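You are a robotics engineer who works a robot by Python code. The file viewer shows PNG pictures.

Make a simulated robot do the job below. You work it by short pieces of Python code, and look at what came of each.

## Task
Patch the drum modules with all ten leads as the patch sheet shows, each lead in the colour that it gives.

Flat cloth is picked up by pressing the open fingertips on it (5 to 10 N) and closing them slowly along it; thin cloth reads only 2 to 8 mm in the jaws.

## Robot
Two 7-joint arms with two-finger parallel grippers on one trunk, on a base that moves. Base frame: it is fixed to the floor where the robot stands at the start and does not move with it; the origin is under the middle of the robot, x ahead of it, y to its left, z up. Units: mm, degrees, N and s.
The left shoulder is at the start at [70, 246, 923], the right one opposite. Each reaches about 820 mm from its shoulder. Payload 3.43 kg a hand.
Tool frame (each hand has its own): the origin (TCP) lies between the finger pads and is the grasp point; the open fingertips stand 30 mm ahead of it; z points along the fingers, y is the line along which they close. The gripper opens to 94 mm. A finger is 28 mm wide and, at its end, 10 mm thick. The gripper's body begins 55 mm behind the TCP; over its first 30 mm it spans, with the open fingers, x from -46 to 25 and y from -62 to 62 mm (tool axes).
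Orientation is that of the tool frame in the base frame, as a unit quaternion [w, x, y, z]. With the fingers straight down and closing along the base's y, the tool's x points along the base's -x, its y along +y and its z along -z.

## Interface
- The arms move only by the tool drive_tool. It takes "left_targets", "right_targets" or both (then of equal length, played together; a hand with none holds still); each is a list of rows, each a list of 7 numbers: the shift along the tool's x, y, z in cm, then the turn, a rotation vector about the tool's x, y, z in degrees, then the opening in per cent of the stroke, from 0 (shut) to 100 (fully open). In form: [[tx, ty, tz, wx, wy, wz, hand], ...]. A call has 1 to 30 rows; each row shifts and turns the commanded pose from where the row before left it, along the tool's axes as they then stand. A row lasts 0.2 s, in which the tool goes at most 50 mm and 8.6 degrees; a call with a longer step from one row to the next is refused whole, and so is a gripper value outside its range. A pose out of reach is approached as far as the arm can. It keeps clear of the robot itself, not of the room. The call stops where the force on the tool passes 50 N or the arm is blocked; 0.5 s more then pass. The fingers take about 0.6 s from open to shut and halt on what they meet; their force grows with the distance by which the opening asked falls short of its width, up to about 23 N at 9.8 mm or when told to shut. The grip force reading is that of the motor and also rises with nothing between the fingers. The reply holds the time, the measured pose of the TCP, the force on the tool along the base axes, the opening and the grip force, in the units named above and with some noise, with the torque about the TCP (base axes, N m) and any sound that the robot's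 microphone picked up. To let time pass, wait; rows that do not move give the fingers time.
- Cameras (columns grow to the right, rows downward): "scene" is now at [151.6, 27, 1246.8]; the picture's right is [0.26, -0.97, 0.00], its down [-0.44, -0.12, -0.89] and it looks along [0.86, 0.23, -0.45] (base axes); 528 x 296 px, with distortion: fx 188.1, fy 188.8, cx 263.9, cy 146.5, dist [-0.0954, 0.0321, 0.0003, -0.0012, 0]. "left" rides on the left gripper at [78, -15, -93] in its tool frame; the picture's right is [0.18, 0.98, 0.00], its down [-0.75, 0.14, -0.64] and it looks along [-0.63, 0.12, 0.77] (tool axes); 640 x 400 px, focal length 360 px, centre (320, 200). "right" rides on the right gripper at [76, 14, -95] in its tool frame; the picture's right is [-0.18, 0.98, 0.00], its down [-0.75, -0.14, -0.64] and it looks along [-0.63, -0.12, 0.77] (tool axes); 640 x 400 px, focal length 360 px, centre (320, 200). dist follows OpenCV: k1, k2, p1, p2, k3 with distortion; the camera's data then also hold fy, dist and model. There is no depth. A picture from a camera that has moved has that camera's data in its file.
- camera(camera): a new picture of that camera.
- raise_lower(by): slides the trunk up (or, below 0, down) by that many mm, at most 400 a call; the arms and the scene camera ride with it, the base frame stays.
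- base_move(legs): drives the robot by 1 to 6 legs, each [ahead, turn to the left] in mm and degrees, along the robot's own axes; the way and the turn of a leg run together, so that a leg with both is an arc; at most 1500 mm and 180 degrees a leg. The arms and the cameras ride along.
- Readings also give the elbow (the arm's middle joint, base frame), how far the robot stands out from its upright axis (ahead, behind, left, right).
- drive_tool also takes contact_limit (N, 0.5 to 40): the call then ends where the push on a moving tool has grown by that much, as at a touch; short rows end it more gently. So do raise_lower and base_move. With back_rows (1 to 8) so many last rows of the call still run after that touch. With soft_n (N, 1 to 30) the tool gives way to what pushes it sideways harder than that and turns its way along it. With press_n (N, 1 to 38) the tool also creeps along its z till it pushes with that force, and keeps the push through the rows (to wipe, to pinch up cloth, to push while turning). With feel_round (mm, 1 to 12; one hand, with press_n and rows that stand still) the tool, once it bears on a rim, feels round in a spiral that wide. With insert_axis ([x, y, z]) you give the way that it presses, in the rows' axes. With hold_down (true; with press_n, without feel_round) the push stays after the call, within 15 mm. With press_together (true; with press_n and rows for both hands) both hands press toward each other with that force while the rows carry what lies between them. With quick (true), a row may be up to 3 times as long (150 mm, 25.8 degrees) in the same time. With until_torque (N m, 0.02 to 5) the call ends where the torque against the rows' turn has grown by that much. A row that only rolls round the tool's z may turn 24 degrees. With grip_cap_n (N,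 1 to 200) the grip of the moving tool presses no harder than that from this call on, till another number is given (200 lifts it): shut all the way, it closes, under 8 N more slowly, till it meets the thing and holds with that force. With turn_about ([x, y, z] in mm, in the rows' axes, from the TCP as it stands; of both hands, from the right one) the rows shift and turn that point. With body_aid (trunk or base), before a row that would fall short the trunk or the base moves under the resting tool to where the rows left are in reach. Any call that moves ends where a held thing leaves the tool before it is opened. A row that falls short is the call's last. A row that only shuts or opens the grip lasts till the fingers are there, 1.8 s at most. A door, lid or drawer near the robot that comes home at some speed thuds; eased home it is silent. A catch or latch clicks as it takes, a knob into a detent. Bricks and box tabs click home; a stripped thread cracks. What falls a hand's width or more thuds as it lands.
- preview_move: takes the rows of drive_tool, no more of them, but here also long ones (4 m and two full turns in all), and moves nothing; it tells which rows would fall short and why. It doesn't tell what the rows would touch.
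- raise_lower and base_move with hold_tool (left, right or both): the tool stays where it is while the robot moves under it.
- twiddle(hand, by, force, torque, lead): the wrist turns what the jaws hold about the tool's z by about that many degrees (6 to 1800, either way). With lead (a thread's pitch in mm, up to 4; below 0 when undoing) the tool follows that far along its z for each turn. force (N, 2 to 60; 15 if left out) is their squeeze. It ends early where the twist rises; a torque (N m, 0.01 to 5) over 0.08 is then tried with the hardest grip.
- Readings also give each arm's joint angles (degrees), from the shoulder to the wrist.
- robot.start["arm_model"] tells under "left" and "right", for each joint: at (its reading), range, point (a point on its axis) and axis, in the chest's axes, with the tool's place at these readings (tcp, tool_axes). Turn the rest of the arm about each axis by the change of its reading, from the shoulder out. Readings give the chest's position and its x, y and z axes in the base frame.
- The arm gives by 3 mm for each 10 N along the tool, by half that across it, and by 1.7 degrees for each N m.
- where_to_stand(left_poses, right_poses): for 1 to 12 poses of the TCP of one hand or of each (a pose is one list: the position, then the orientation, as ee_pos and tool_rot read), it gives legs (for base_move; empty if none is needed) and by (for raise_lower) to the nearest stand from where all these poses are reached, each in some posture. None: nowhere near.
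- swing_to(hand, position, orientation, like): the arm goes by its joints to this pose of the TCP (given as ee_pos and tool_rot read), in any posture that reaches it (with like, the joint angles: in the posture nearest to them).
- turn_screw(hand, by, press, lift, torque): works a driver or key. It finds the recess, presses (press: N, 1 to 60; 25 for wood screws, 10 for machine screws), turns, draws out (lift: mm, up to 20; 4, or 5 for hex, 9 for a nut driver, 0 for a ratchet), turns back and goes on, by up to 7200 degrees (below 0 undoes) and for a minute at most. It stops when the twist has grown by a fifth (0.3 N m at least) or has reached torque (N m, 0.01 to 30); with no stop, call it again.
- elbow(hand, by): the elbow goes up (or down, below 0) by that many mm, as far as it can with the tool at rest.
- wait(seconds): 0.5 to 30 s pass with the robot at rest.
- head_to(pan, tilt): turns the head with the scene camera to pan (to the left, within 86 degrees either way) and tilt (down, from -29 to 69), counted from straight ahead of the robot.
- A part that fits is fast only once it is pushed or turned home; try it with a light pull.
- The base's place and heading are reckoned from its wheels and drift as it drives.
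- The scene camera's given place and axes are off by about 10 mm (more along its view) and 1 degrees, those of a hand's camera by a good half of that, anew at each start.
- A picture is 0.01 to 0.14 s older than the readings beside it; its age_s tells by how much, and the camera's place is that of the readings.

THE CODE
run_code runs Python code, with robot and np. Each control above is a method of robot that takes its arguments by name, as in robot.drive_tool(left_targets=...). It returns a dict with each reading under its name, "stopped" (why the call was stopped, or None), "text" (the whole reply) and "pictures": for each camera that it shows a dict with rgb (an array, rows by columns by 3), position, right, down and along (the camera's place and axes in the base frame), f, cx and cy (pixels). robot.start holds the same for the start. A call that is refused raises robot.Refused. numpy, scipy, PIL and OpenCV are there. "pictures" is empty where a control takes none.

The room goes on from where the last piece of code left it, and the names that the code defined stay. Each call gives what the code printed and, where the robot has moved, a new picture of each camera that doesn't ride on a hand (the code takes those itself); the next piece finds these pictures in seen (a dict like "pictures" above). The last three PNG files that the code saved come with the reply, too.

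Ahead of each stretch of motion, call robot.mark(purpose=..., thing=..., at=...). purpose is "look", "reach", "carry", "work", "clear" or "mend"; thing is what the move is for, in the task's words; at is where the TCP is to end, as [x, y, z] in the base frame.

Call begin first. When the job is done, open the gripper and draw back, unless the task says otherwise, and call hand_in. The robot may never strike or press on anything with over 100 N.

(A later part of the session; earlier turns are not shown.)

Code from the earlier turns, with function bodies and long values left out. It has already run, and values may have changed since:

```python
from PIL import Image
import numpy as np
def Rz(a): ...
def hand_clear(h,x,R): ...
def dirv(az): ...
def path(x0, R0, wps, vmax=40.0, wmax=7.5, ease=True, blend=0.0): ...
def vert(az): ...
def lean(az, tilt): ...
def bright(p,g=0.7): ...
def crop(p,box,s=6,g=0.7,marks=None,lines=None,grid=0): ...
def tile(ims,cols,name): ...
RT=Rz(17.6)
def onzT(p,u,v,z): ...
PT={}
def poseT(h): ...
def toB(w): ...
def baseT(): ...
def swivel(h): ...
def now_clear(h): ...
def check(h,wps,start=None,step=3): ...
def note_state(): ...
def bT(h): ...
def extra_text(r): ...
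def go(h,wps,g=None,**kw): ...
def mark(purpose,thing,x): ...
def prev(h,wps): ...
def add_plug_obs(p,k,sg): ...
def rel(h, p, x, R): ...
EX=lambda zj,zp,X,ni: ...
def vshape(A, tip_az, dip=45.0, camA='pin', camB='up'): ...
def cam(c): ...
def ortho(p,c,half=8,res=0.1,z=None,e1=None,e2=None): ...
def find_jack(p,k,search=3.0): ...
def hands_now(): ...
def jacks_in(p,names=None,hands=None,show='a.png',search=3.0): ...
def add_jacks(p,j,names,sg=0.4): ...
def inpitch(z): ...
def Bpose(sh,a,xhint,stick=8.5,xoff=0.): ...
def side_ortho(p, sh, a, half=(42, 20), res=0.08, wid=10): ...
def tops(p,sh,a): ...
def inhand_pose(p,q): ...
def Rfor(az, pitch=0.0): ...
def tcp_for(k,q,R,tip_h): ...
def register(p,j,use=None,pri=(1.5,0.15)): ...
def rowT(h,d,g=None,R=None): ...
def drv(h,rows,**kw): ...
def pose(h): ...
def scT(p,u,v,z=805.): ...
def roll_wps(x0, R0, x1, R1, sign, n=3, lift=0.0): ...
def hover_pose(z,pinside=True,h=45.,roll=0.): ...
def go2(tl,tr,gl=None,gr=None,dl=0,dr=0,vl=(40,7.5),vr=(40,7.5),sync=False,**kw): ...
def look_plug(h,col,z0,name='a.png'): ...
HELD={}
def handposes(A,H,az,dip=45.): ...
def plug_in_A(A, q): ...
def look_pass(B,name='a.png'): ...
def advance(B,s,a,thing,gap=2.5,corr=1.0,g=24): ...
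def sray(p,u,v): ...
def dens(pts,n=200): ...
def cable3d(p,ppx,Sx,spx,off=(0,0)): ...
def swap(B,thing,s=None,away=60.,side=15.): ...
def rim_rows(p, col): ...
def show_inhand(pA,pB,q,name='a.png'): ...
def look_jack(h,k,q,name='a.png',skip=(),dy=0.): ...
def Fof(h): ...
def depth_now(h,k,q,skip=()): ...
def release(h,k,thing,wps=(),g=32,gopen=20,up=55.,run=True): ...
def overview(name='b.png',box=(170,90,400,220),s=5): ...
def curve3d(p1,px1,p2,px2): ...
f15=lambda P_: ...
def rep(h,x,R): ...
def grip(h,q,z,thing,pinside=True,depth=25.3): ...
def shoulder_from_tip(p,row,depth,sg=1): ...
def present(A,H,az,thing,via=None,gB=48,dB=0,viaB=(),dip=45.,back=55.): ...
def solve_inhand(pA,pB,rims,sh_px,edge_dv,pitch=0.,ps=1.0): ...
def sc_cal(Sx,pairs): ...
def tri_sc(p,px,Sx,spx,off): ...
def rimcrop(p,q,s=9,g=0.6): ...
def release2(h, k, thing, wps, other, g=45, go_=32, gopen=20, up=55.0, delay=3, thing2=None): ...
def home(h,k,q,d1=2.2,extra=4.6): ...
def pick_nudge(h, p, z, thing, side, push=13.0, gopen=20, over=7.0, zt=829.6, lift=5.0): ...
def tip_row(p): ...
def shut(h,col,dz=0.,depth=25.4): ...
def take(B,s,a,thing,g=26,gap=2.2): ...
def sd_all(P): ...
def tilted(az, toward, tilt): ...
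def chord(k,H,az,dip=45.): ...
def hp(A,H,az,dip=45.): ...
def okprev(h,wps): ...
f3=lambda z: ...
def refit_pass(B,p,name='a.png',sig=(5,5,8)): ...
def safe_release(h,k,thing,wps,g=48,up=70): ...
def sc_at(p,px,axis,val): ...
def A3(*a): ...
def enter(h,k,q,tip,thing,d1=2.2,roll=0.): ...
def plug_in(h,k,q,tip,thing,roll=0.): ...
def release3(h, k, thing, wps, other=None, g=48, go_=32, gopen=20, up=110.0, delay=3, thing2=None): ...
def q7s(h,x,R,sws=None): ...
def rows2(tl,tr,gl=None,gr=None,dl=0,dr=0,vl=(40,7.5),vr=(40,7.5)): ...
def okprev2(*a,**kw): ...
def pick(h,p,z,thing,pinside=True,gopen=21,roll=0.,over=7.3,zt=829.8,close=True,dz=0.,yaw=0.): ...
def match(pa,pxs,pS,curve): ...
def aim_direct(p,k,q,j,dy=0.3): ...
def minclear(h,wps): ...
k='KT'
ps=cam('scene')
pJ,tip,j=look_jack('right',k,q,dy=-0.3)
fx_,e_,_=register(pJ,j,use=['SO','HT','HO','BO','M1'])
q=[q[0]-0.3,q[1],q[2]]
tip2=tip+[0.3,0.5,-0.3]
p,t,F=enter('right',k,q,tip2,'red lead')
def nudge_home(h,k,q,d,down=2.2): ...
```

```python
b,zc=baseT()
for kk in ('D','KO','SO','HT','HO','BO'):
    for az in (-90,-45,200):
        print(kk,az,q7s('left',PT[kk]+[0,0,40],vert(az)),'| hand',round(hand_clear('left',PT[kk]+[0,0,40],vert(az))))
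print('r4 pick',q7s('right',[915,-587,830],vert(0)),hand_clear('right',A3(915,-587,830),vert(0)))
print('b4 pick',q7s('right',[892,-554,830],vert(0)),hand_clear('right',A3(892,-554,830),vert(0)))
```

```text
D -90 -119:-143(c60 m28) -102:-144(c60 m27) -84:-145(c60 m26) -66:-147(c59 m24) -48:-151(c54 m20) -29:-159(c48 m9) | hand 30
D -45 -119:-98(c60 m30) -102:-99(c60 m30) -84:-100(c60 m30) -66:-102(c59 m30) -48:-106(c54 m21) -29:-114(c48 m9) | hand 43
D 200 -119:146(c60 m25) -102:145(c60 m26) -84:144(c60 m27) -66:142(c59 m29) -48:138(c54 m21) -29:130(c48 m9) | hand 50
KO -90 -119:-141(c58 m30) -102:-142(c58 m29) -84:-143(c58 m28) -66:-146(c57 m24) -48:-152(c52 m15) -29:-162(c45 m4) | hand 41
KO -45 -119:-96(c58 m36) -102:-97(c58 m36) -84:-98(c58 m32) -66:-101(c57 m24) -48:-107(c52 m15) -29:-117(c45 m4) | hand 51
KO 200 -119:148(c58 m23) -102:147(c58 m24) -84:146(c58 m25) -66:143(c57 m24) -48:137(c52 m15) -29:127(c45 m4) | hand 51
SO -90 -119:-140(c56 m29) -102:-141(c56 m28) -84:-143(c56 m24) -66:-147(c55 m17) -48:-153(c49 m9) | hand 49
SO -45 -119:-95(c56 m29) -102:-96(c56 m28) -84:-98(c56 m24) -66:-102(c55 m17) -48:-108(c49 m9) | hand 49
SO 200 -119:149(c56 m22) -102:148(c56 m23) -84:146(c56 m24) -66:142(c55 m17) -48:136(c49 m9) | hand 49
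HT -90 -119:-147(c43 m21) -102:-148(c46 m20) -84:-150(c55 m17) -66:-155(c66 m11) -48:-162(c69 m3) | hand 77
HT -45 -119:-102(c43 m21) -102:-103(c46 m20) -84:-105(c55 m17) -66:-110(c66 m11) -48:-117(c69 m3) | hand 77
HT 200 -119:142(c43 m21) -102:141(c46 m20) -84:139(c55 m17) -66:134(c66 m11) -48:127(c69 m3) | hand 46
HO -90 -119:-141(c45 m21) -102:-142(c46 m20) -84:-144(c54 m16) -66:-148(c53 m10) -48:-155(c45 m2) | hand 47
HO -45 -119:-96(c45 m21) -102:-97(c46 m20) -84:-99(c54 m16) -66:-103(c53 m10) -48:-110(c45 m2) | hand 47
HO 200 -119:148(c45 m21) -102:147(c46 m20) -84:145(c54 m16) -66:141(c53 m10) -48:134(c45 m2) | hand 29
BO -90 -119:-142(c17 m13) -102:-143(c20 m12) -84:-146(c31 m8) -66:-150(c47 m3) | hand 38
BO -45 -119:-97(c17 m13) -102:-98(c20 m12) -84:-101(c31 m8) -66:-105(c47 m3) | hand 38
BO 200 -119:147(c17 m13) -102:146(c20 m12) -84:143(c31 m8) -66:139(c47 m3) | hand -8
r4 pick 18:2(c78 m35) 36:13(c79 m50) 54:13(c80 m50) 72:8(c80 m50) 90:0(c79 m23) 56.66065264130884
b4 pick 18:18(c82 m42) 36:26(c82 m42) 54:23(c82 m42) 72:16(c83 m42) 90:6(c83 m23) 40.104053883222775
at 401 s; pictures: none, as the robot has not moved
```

```python
sh=scT(ps,359.3,169.6);re=scT(ps,361.3,177.8);az0=np.degrees(np.arctan2(*(sh-re)[1::-1]));print(sh,re,az0)
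shb=scT(ps,353.6,175.6);print('b4',shb,scT(ps,355.2,184))
z0=[sh[0],sh[1],az0];xR,RR=hover_pose(z0,h=55)
xr,Rr=poseT('right');w0=(A3(852,-228,1040),Rr@Rz(8))
w3=(xR+[-5,25,110],vert(az0+18))
wR=[(xr+[0,0,60],Rr),(xr+[14,-3,115],Rr),w0]+roll_wps(*w0,*w3,+1,n=4,lift=45)+[(xR,RR)]
H=A3(945,-10,1175);azH=-90
a,(xA,RA),(xB,RB)=hp('right',H,azH)
xl,Rl=poseT('left')
wL=roll_wps(xl,Rl,xB-120*a,RB,+1,n=4,lift=0)
print([np.round(w[0]).tolist() for w in wL],[round(np.degrees(np.arctan2(w[1][1,0],w[1][0,0]))) for w in wL])
print(minclear('right',wR),minclear('left',wL));okprev2(wL,wR,dl=5)
print(q7s('right',xA,RA),'|',q7s('left',xB,RB),'|',q7s('left',xB-120*a,RB))
```

```text
[ 928.3  -584.23  805.  ] [ 890.62 -583.03  805.  ] -1.8296228072334577
b4 [ 901.02 -551.87  805.  ] [ 863.84 -549.58  805.  ]
[[945.0, 110.0, 1121.0], [945.0, 108.0, 1177.0], [945.0, 105.0, 1232.0], [945.0, 102.0, 1287.0]] [13, -15, -43, -90]
(np.float64(42.7), 9, 59) (np.float64(45.7), 18, 41)
preview2: left hand would fall short: row 27 (row 27: joint 3, 7 at its end (1 is at the shoulder); short by 7.0 mm and 6.0 degrees; another posture of the arm reaches the last pose; with body_aid the robot looks for a place from which the rows are in reach)
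18:85(c116 m7) 54:126(c100 m21) 72:138(c80 m33) 90:142(c51 m29) 108:141(c21 m30) | -114:166(c120 m5) -96:152(c120 m19) -78:137(c120 m34) -59:121(c120 m17) -42:105(c120 m10) -24:91(c120 m7) | -114:169(c120 m2) -96:154(c120 m17) -78:139(c120 m17) -59:125(c120 m4) -42:112(c120 m0) -24:102(c120 m1)
at 401 s; pictures: scene
```

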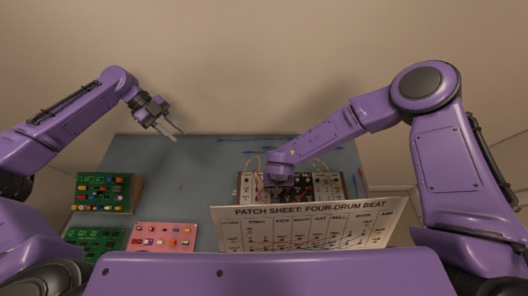

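```python
H=A3(945,-10,1175);azH=262
a,(xA,RA),(xB,RB)=hp('right',H,azH)
wL=roll_wps(xl,Rl,xB-110*a,RB,-1,n=4,lift=0)
print([round(np.degrees(np.arctan2(w[1][1,0],w[1][0,0]))) for w in wL],minclear('left',wL))
print(q7s('right',xA,RA),'|',q7s('left',xB,RB),'|',q7s('left',xB-110*a,RB))
if okprev2(wL,wR,dl=5):
    r=release3('right','KT','red lead',wR,wL,g=32,go_=48,delay=7,thing2='red lead')
    robot.mark(purpose='reach',thing='red lead',at=[round(float(v),1) for v in RT@xR])
    pP,zP=look_plug('right','r',z0);ps=overview()
```

```text
[120, 161, -158, -98] (np.float64(45.8), 0, 51)
18:95(c116 m8) 54:146(c102 m25) 72:156(c81 m15) 90:158(c51 m13) 108:154(c19 m17) | -119:166(c97 m3) -102:152(c97 m19) -84:138(c97 m33) -66:123(c97 m28) -48:107(c97 m17) -29:94(c97 m12) | -119:171(c86 m0) -102:155(c86 m16) -84:141(c86 m30) -66:127(c86 m18) -48:115(c86 m10) -29:104(c86 m8)
preview2: every row is in reach
right preview: every row is in reach
left preview: every row is in reach
right t409.0 [ 934.2 -585.6  882.6] F [-0.5 -0.   0.1] w 30.3 gf 0.0 q [116  57  22  95  91  53  12] sw 48 clr 92 zc 1253
left t409.0 [ 961.4   94.3 1278.2] F [-0.7 -0.5  0.3] w 44.2 gf 0.1 q [ 128   64   66   87    4 -108  142] sw -86 clr 82 zc 1253
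plug [ 916.66 -586.27   -1.18] rms 0.122 moved [-11.64  -2.04   0.65]
at 409 s; pictures: scene, a.png, b.png
```

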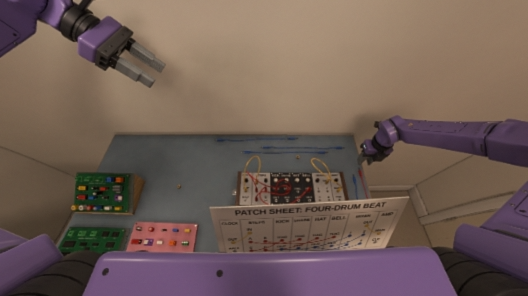

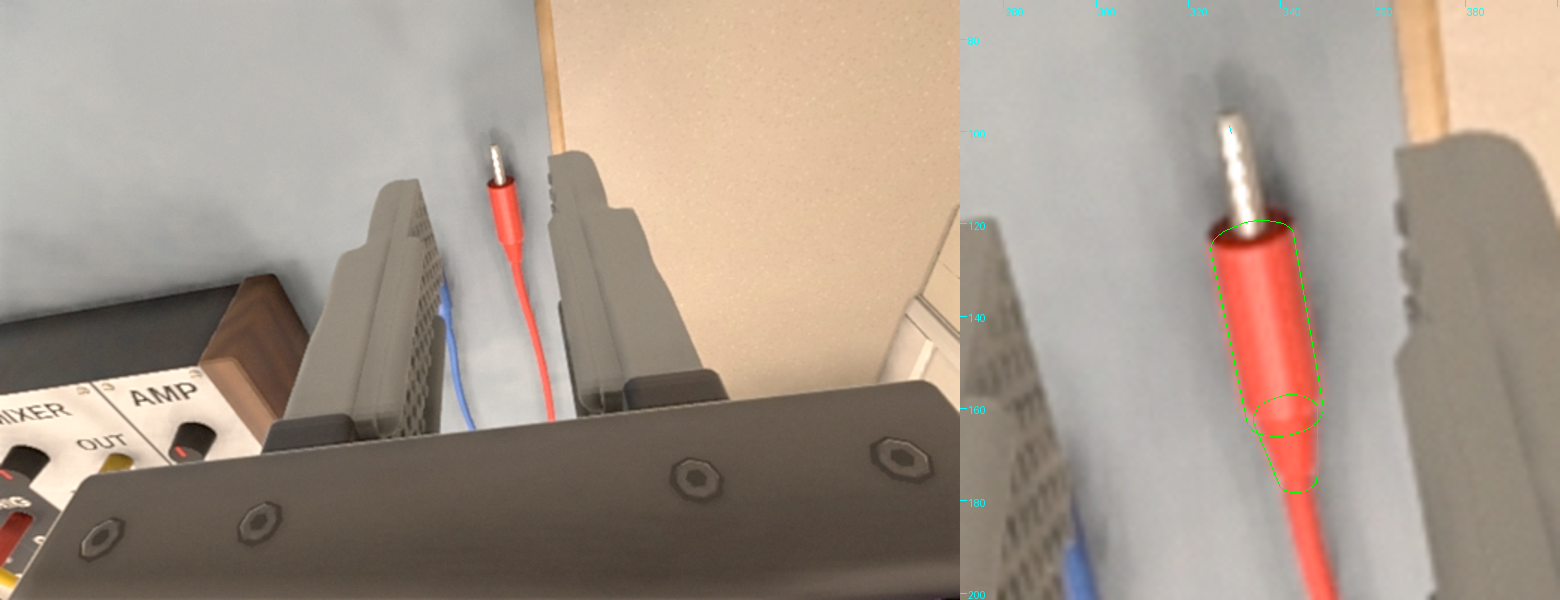

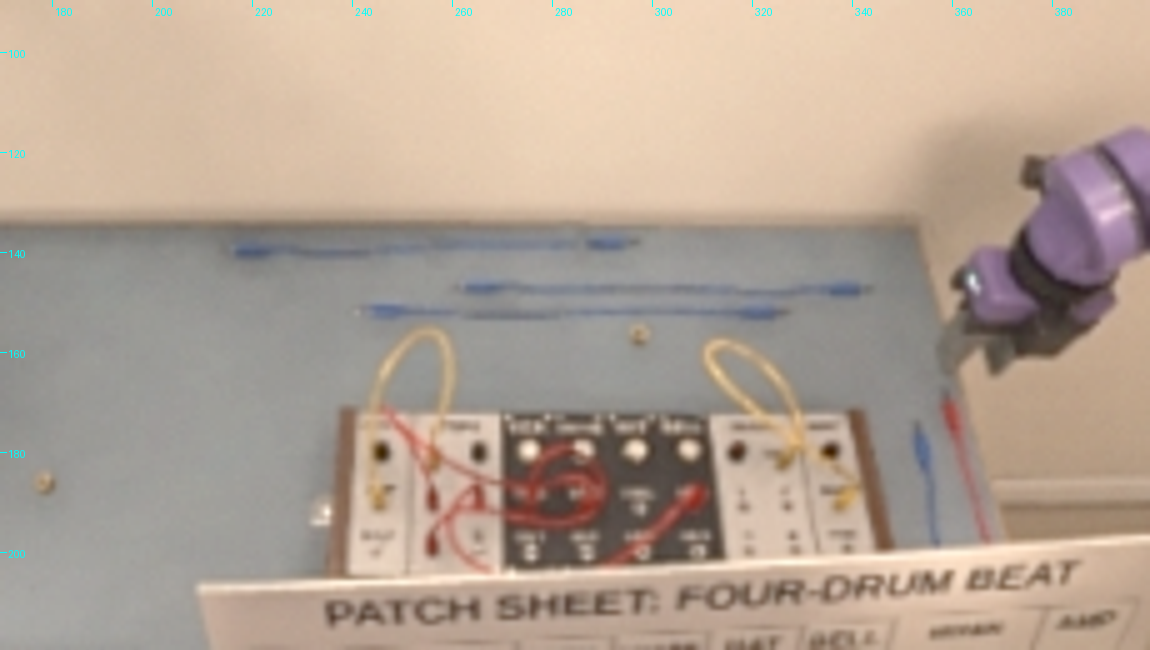

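```python
print(onzT(pP,363.5,100,800),onzT(pP,359,10,800))
pP,zP=look_plug('right','r',zP);zP2=zP+np.r_[dirv(zP[2])[:2]*0.8,0]
c=pick('right',pP,zP2,'red lead',gopen=19,over=7.5,dz=0.9,close=False)
```

```text
[ 924.09 -603.41  800.  ] [ 966.02 -607.25  800.  ]
plug [ 916.65 -586.27   -1.18] rms 0.122 moved [-0.01  0.   -0.  ]
right t410.3 [ 924.2 -586.1  830.5] F [-0.5  0.2  0.3] w 17.6 gf 0.1 q [106  55  25  91  92  45  14] sw 44 clr 76 zc 1253
NOT CLOSED
at 410 s; pictures: scene, a.png
```

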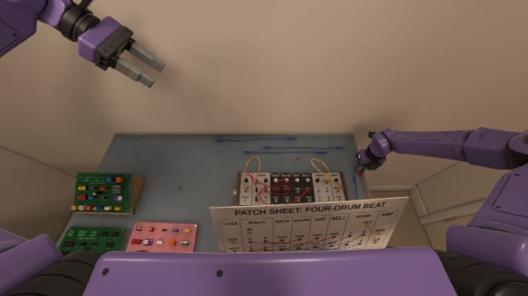

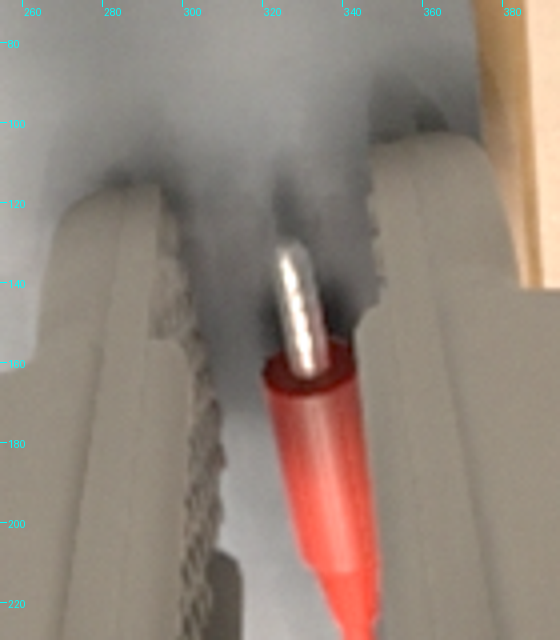

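```python
c=shut('right','r',dz=0.0,depth=25.8)
```

```text
right t411.3 [ 924.4 -586.   830.3] F [0.2 1.1 0.1] w 8.6 gf 22.3 q [106  54  25  91  92  45  14] sw 44 clr 76 zc 1253
at 411 s; pictures: scene, c.png
```

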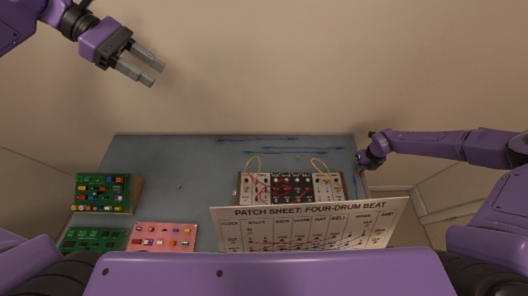

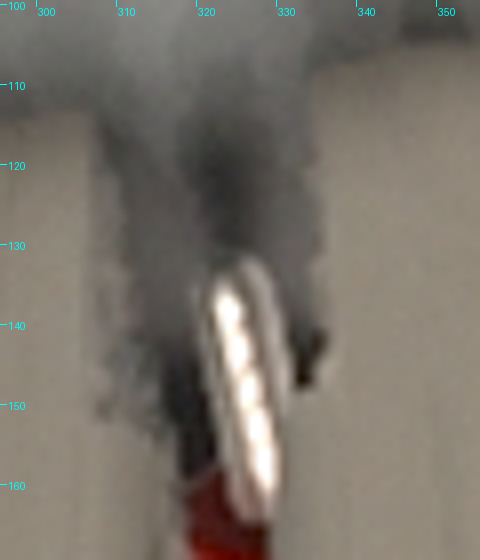

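```python
HELD['right']['s']=np.array([shoulder_from_tip(c,131.0,25.8),0,25.8]);print(HELD['right'])
x,R=poseT('right')
a,n,(xA,RA),(xB,RB)=handposes('right',H,azH)
wR=[(x+[-2,0,60],R),(A3(910,-585,1020),R),(A3(925,-580,1160),vert(-12)),(A3(985,-520,1260),lean(-48,-10)),(A3(1012,-350,1280),lean(-85,-22)),(A3(1003,-160,1262),lean(-96,-36)),(xA,RA)]
wL=[(xB-55*a,RB)]
check('right',wR);x,R=poseT('right');n_=len(path(x,R,wR,32,7.5));print(n_)
okprev2(wL,wR,dl=n_-3,vr=(32,7.5))
```

```text
{'s': array([-6.82,  0.  , 25.8 ]), 'sg': 1, 'col': 'r'}
0 [ 924. -586.  850.] hand 72 swivel ik (-66, 102) clear (-66, 102) maxc 85
3 [ 915. -585.  966.] hand 95 swivel ik (-54, 96) clear (-54, 96) maxc 115
6 [ 917. -583. 1082.] hand 95 swivel ik (-42, 96) clear (-42, 96) maxc 117
9 [ 936. -569. 1179.] hand 81 swivel ik (-42, 108) clear (-42, 108) maxc 117
12 [ 972. -533. 1238.] hand 59 swivel ik (-48, 102) clear (-48, 102) maxc 75
15 [ 994. -461. 1267.] hand 44 swivel ik (-42, 108) clear (-42, 108) maxc 51
18 [1010. -365. 1278.] hand 40 swivel ik (-36, 120) clear (-36, 120) maxc 47
21 [1007. -253. 1271.] hand 51 swivel ik (-24, 120) clear (-24, 120) maxc 60
24 [ 994. -141. 1251.] hand 65 swivel ik (-18, 120) clear (-18, 120) maxc 84
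27 [ 949.  -48. 1197.] hand 111 swivel ik (-12, 120) clear (-12, 108) maxc 117
28 [ 942.  -33. 1188.] hand 119 swivel ik (-6, 120) clear (-6, 108) maxc 117
33
preview2: every row is in reach
at 411 s; pictures: scene
```

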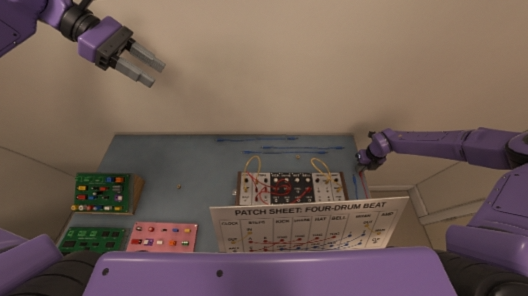

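```python
n_=len(path(x,R,wR,37,7.8));print(n_)
mark('carry','red lead',xA);go2(wL,wR,gl=48,gr=0,dl=n_-4,vr=(37,7.8))
pB,s_,a_=look_pass('left');ps=overview(box=(170,60,400,220))
```

```text
30
left t417.9 [ 956.3   55.1 1243.2] F [ 0.7  0.2 -0.4] w 44.2 gf 0.1 q [126  64  65  95  -3 -97 138] sw -83 clr 89 zc 1254
right t417.9 [ 941.9  -32.8 1189.2] F [-0.2 -0.3  0.9] w 8.6 gf 23.1 q [127  12  61  95 140  34 141] sw 50 clr 106 zc 1254
offset [-1.42 -1.16] rms 0.104 in taker [ 2.28  0.17 95.41] [ 0.   -0.01  1.  ]
at 421 s; pictures: scene, a.png, b.png
```

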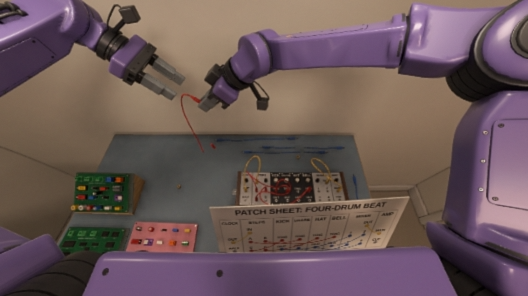

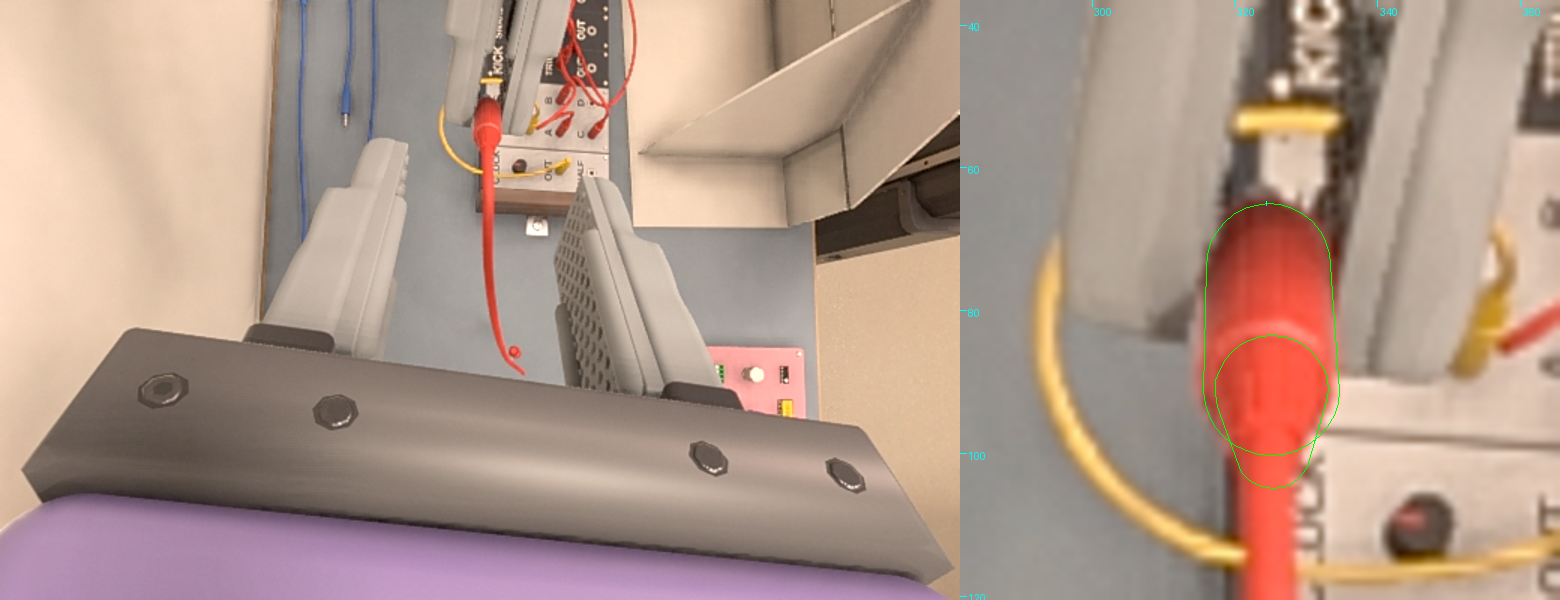

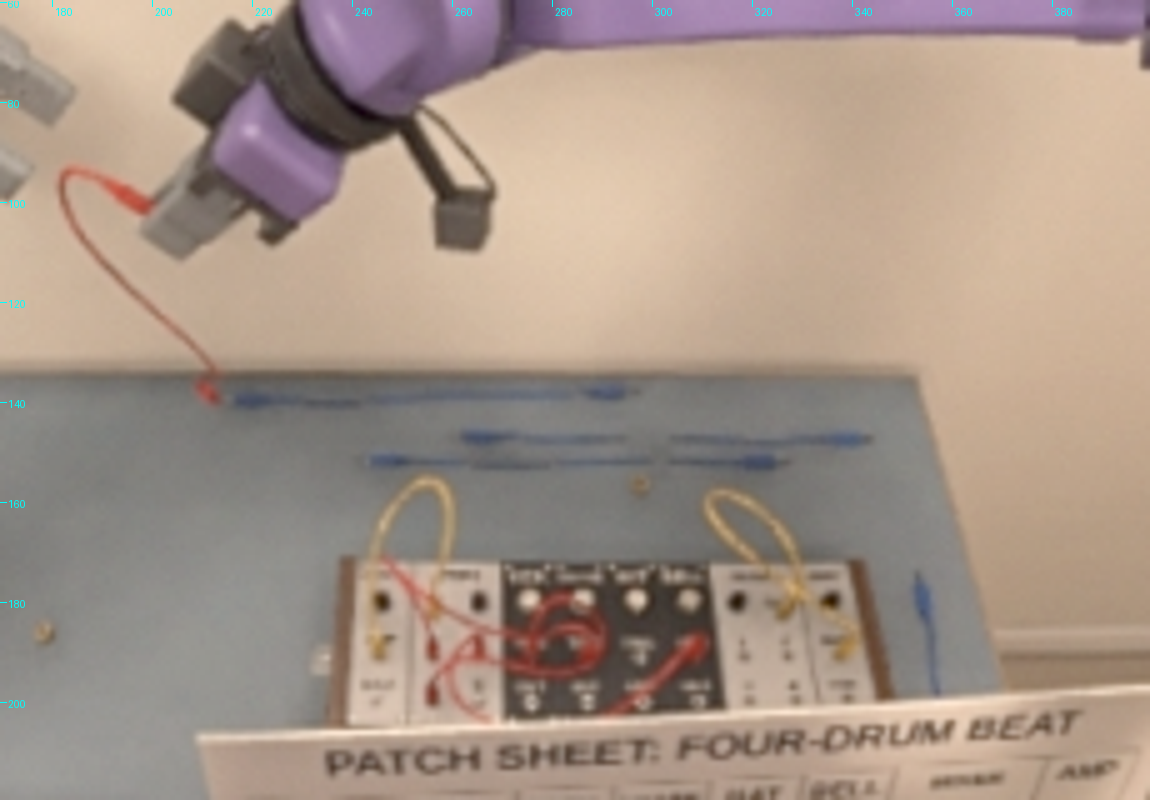

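```python
pA,pB=take('left',s_,a_,'red lead',gap=3.2)
```

```text
left t422.6 [ 949.4   14.4 1204.2] F [ 0.7  0.4 -0.2] w 24.2 gf 0.1 q [121  63  66 101 -10 -85 136] sw -81 clr 96 zc 1253
offset [-0.62 -2.32] rms 0.125 in taker [ 1.59  0.61 38.39] [0. 0. 1.]
left t426.2 [ 948.9   15.3 1203.4] F [ 0.5 -0.1  1.4] w 8.6 gf 23.1 q [121  64  66 101 -10 -85 136] sw -81 clr 96 zc 1253
right t428.4 [ 932.5  -86.1 1220.2] F [-0.3 -0.4  0. ] w 30.1 gf 0.1 q [132  22  61 102 139  38 139] sw 53 clr 110 zc 1253
left t428.4 [ 948.9   15.1 1203.4] F [-0.6  0.4  0.5] w 8.6 gf 22.8 q [121  64  66 101 -10 -85 136] sw -81 clr 96 zc 1253
(np.float64(112.3562083908784), 324)
A finger marks [[312.5299616171605, 157.71900244343925], [345.65584912482734, 152.41872450529354], [313.08115012542675, 131.88699866766277], [342.873873920291, 126.868164788415]] A shoulder [325.19 125.14] B rims [108.85 115.11 145.73 163.75]
at 428 s; pictures: scene, b.png, a.png
```

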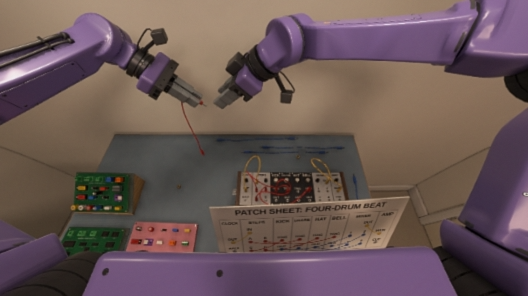

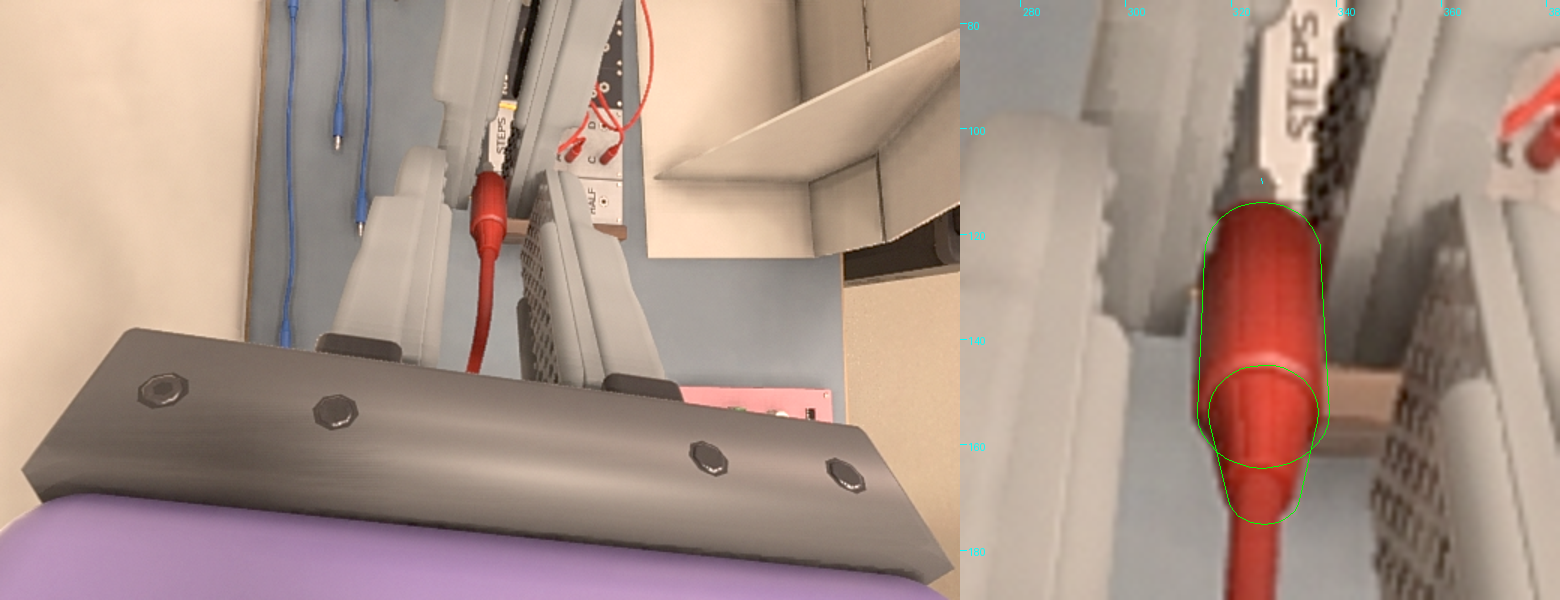

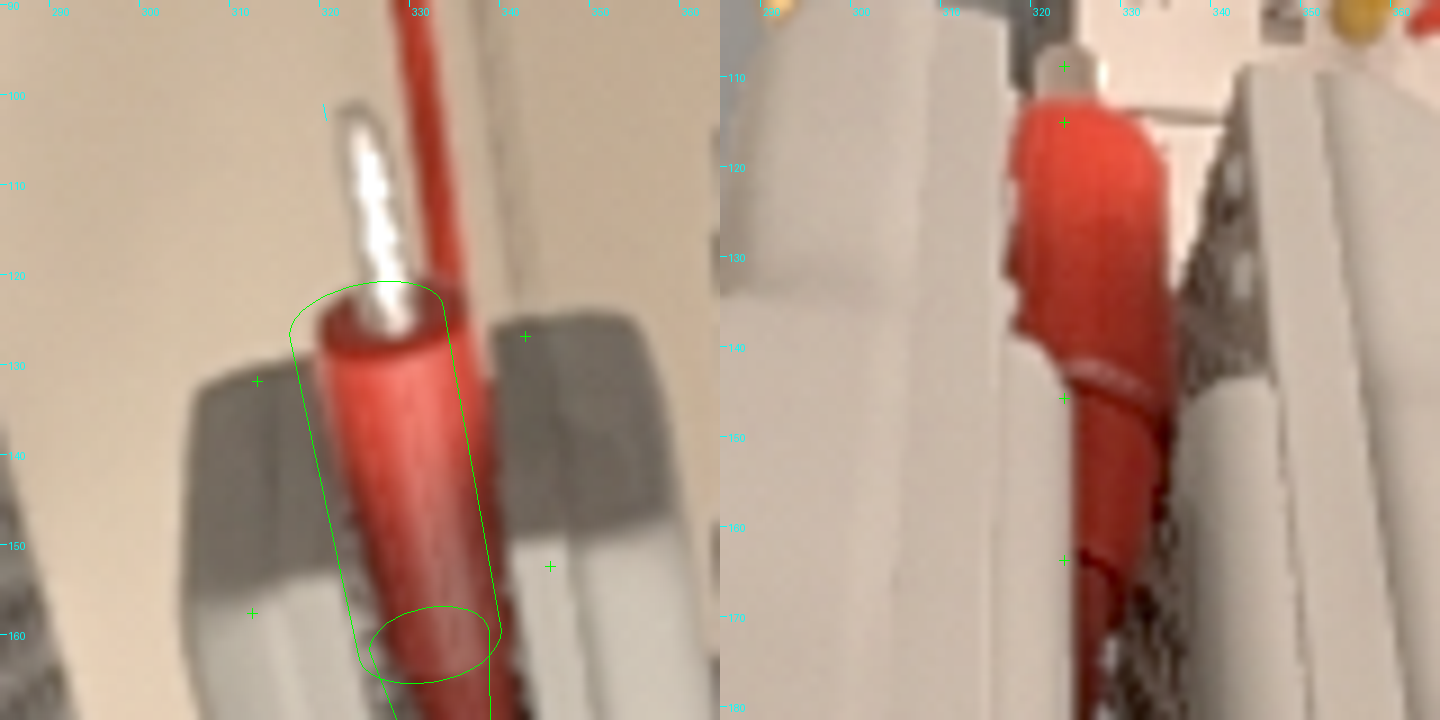

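```python
q=solve_inhand(pA,pB,[106.3,112.3,143.7,162.3],125.0,-2.9)
k='D';Ri=Rfor(210,q[2]);xh=tcp_for(k,q,Ri,9);print(xh)
wL=[(A3(925,22,1185),tilted(240,262,22)),(A3(892,25,1150),tilted(222,240,8)),(A3(868,20,1105),tilted(216,210,6)),(A3(835,-58,1040),tilted(214,190,8)),(A3(808,-125,992),tilted(212,190,7)),(xh+[2,6,42],tilted(210,190,3)),(xh,Ri)]
check('left',wL,step=2);print(minclear('left',wL))
xr,Rr=poseT('right')
RBr=vshape('left',62)[3]
w1=(xr+[10,-110,20],Rr)
wR=[w1]+roll_wps(*w1,A3(960,-340,1230),RBr,-1,n=4)
print([round(np.degrees(np.arctan2(w[1][1,0],w[1][0,0]))) for w in wR],minclear('right',wR))
okprev2(wL,wR,vl=(28,7.5),dl=2)
```

```text
in hand [ 1.68 39.68  0.61] res [-0.49  0.52 -0.04 -0.45  0.09  0.61]
[ 790.01 -178.24  908.55]
0 [ 946.   16. 1201.] hand 94 swivel ik (-120, 30) clear (-120, 30) maxc 101
2 [ 936.   19. 1193.] hand 105 swivel ik (-120, 30) clear (-120, 30) maxc 112
4 [ 925.   22. 1185.] hand 117 swivel ik (-120, 24) clear (-120, 24) maxc 130
6 [ 904.   24. 1163.] hand 136 swivel ik (-120, 24) clear (-120, 24) maxc 147
8 [ 878.   22. 1123.] hand 139 swivel ik (-120, 18) clear (-120, 18) maxc 150
10 [ 851.  -20. 1072.] hand 89 swivel ik (-120, 18) clear (-120, 18) maxc 150
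12 [ 828.  -76. 1027.] hand 59 swivel ik (-120, 12) clear (-120, 12) maxc 117
14 [ 805. -134.  984.] hand 49 swivel ik (-120, 0) clear (-120, 0) maxc 76
16 [ 791. -176.  927.] hand 39 swivel ik (-120, -12) clear (-120, -12) maxc 46
17 [ 790. -178.  909.] hand 41 swivel ik (-120, -18) clear (-120, -18) maxc 48
(np.float64(39.4), 36, 39)
[-98, -48, -18, 12, 62] (np.float64(83.1), 34, 51)
preview2: every row is in reach
at 428 s; pictures: scene
```

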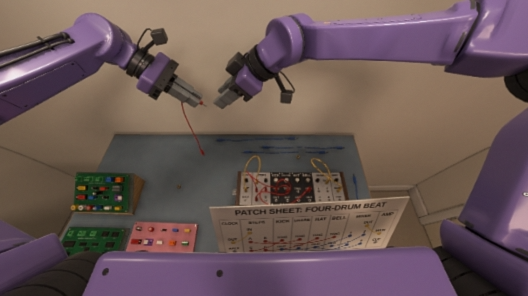

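```python
w1=(xr+[8,-90,15],Rr);wR=[w1]+roll_wps(*w1,A3(950,-280,1215),RBr,-1,n=4)
if okprev2(wL,wR,vl=(28,7.5),dl=3):
    mark('carry','red lead',xh)
    go2(wL,wR,gl=0,gr=48,vl=(28,7.5),dl=3)
    pJ,tip,j=look_jack('left',k,q,dy=0.);rimcrop(pJ,q).save('c.png');overview()
    if k in j: print(aim_direct(pJ,k,q,j,0.))
```

```text
preview2: every row is in reach
left t434.2 [ 788.5 -179.6  909.6] F [ 0.4 -1.   1. ] w 8.5 gf 23.1 q [ 99  11  57 116 -78 -68 153] sw -67 clr 49 zc 1252
right t434.2 [ 951.3 -280.7 1217.1] F [0.4 0.3 0.1] w 44.9 gf 0.1 q [127  61  66 120 103  53 -23] sw 78 clr 106 zc 1252
{'HALF': ([-0.3, -1.4], 0.69), 'KO': ([-0.4, -1.2], 1.44)}
aim D [-0.9 -1.1] 0.83
used ['HALF', 'KO', 'D'] e [ 0.39  1.05  0.26  0.02 -0.01  0.05] rms 0.39 tip-jack [-1.05 -1.2  10.88] axis [ 0. -0. -1.] front row 112.7 model [106.  112.5 143.7 162. ]
[-0.53 -1.26 10.59]
at 437 s; pictures: scene, a.png, c.png, b.png
```

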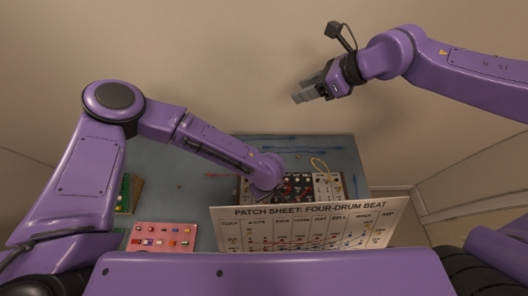

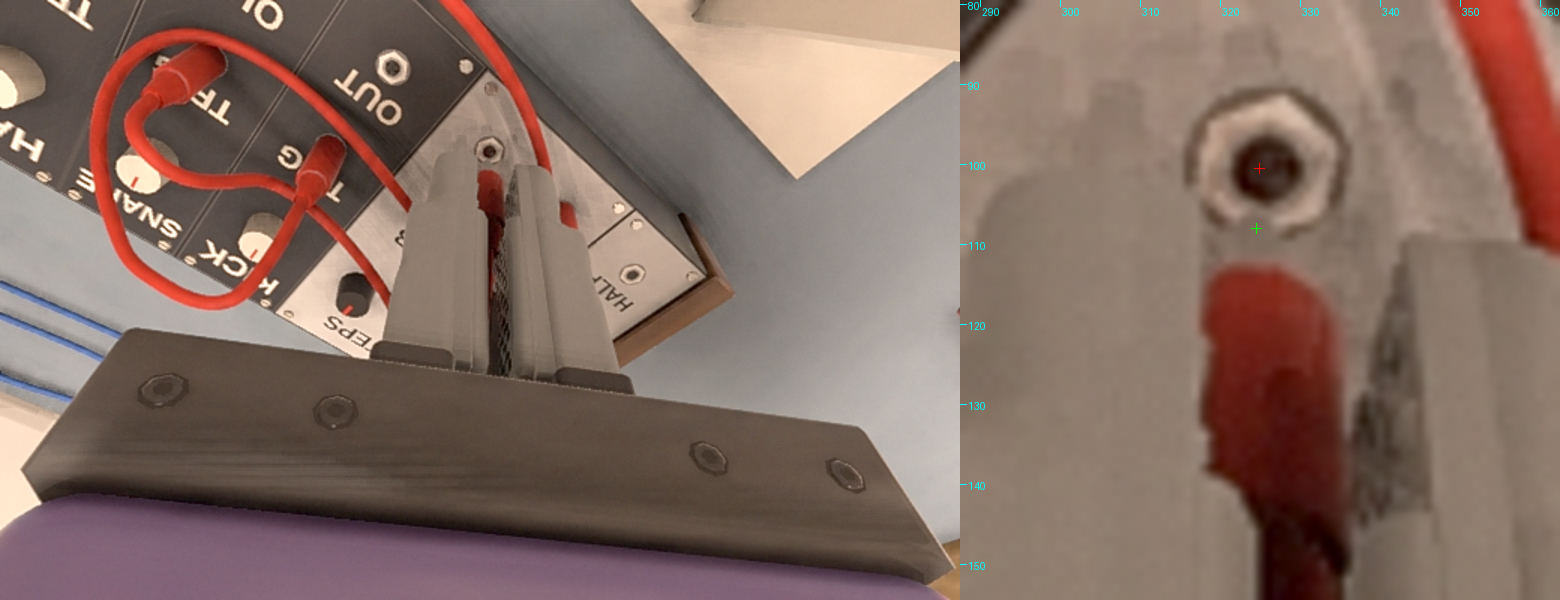

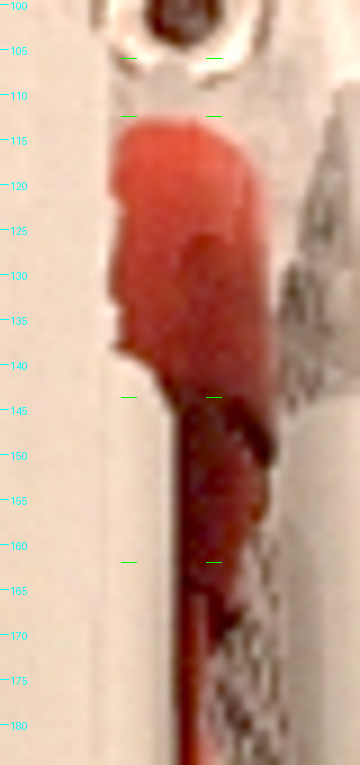

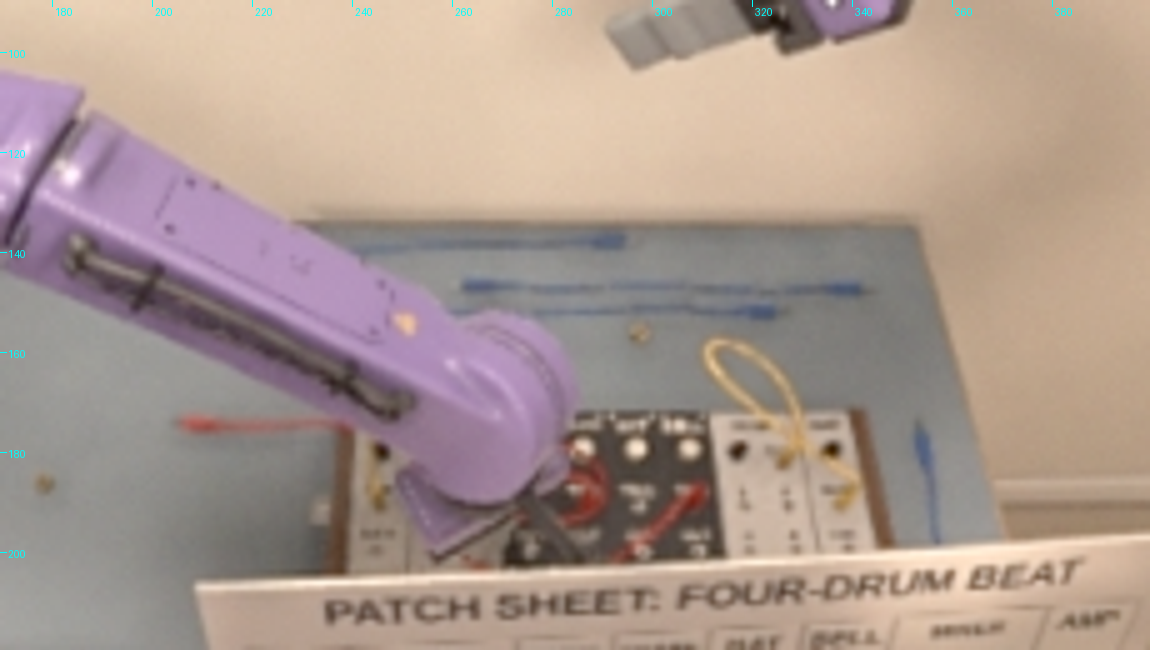

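```python
ok=plug_in('left',k,q,np.array([-0.6,-1.25,10.6]),'red lead')
```

```text
left t438.7 [ 790.1 -177.6  897.2] F [-1.9 -0.6  1.9] w 8.6 gf 23.4 q [ 97  11  56 115 -80 -68 153] sw -67 clr 56 zc 1250
  mean F [-0.85 -1.09  1.06]
  tip-jack [-0.48  0.14 -1.88] ['HALF', 'KO'] front row 112.3
left t441.7 [ 789.2 -178.   886. ] F [-3.3 -0.3 17.6] w 8.6 gf 23.2 q [ 96  10  55 113 -81 -67 153] sw -67 clr 62 zc 1250
   >> None ['heard: snap']
  mean F [-2.68 -0.35 16.33]
  tip-jack [ -0.73  -0.25 -13.09] ['HALF', 'KO'] front row 112.6
HOME
at 443 s; pictures: scene, c.png
```

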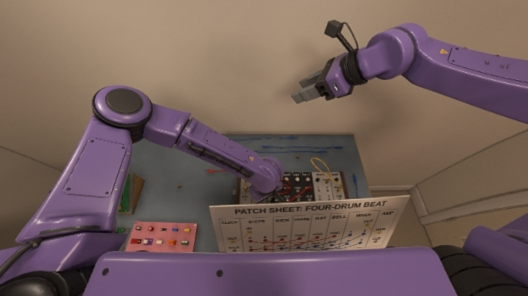

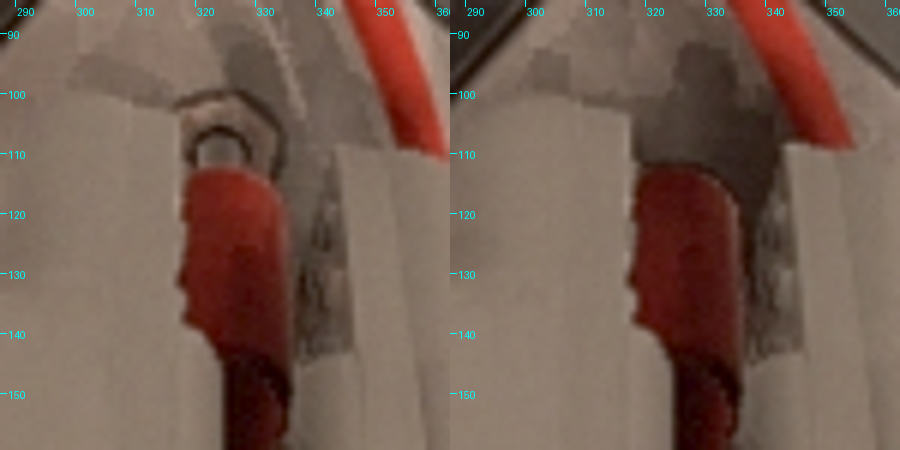

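```python
ps=cam('scene');sh=scT(ps,205.8,174.3);re=scT(ps,213.5,174.5);az0=np.degrees(np.arctan2(*(sh-re)[1::-1]));print(sh,re,az0)
z0=[sh[0],sh[1],az0];xL,RL=hover_pose(z0,h=52)
xl,Rl=poseT('left');w0=(A3(850,-135,1060),vert(200));w3=(xL+[-5,-10,100],vert(az0+15))
wL=[(xl+[0,0,60],Rl),(xl+[22,10,125],Rl),w0]+roll_wps(*w0,*w3,+1,n=3,lift=35)+[(xL,RL)]
H=A3(893,20,1020);azH=70;print(chord('D',H,azH))
a,(xA,RA),(xB,RB)=hp('left',H,azH)
wR=[(A3(900,-150,1170),RB),(xB-110*a+[5,0,12],RB)]
print(minclear('left',wL),minclear('right',wR),len(path(xl,Rl,wL,34)))
if okprev2(wL,wR,dr=18,vl=(34,7.5)) and minclear('left',wL)[0]>24:
    x,R=poseT('left');F=max(0.,float(Fof('left')[2]))
    _ok=okprev
    okprev=lambda h,w:'every row is in reach'
    r=release3('left','D','red lead',wL,wR,g=32,go_=48,delay=20,thing2='red lead (second plug)')
    okprev=_ok
    pP,zP=look_plug('left','r',z0);ps=overview()
```

```text
[907.74  67.58 805.  ] [907.07  34.99 805.  ] 88.81606840841671
259.38987743954135
(np.float64(29.4), 4, 46) (np.float64(79.3), 16, 17) 23
preview2: every row is in reach
left t453.9 [907.6  76.7 881.6] F [ 0.9  0.  -0.7] w 30.1 gf 0.2 q [ 79  59  72 109 -83 -79 -14] sw -81 clr 150 zc 1253
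right t453.9 [ 862.5  -79.1 1138.5] F [ 0.7 -0.8 -0.2] w 44.9 gf 0.1 q [123  25  66 123  75  30  32] sw 59 clr 101 zc 1253
plug [909.53  74.48  88.02] rms 0.615 moved [ 1.79  6.9  -0.79]
at 458 s; pictures: scene, a.png, b.png
```

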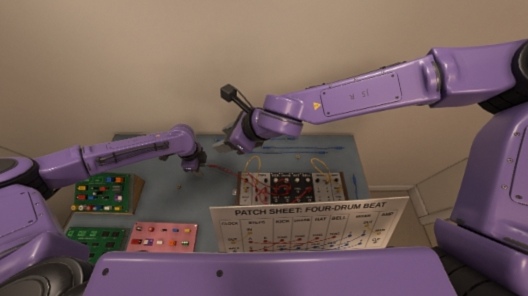

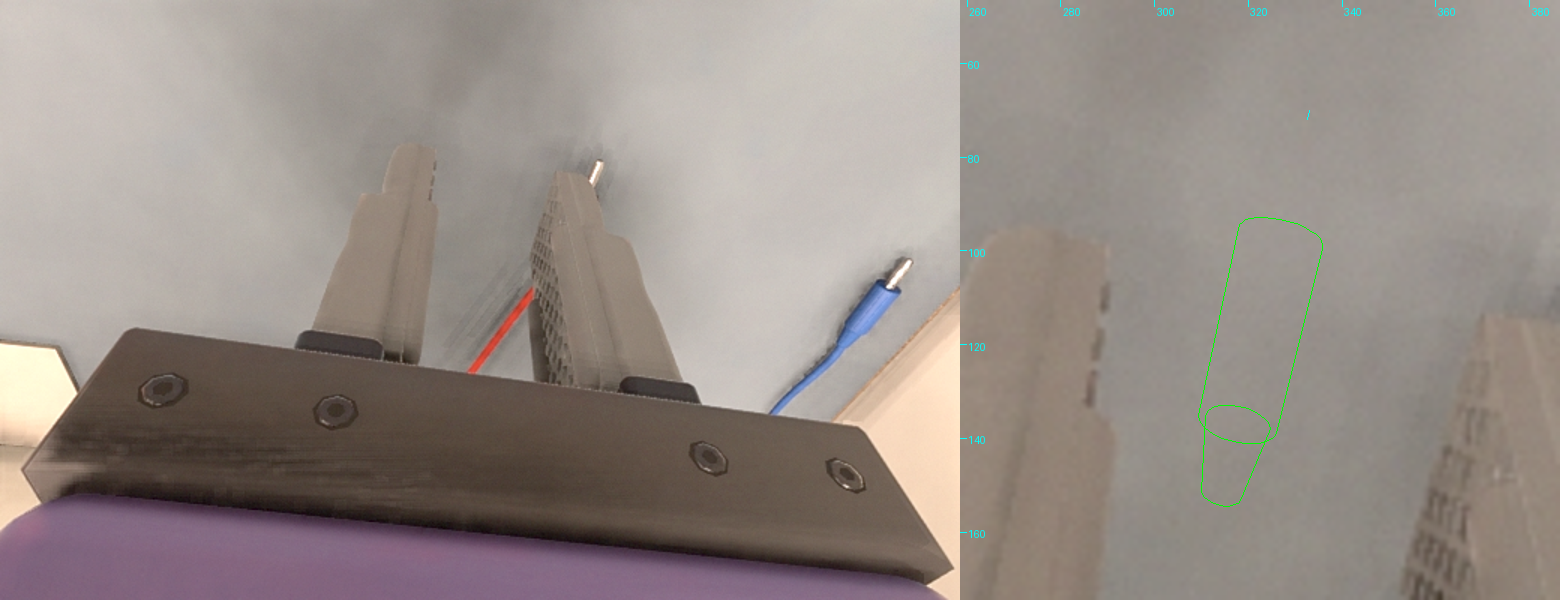

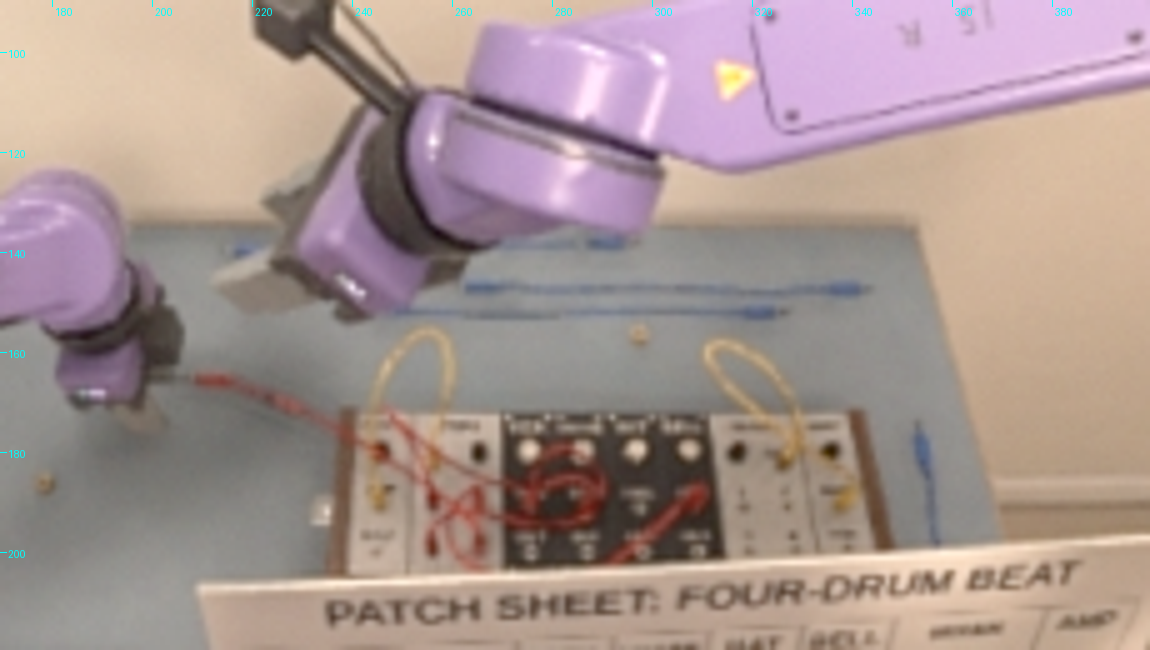

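```python
pP=cam('left');t1=onzT(pP,400,107,804.8);t2=onzT(pP,395,123,804.8);print(t1,t2,scT(ps,208.6,165.3),scT(ps,216,165.8))
az0=np.degrees(np.arctan2(*(t1-t2)[1::-1]));print(az0)
az0=85;sh=t1-14*dirv(az0);z0=[sh[0],sh[1],az0]
xL,RL=hover_pose(z0,h=32);mark('reach','red lead (second plug)',xL)
go('left',[(xL,RL)],vmax=25)
pP,zP=look_plug('left','r',z0)
```

```text
[948.49  75.62 804.8 ] [948.67  66.24 804.8 ] [951.8   63.18 805.  ] [949.58  30.75 805.  ]
91.09454717090013
left t460.1 [948.9  66.9 863.5] F [-0.8 -0.6  0.2] w 30.1 gf 0.0 q [ 76  52  75  98 -82 -77 -23] sw -81 clr 114 zc 1254
plug [952.72  59.28  85.35] rms 0.121 moved [ 5.45 -2.39  0.35]
at 460 s; pictures: scene, a.png
```

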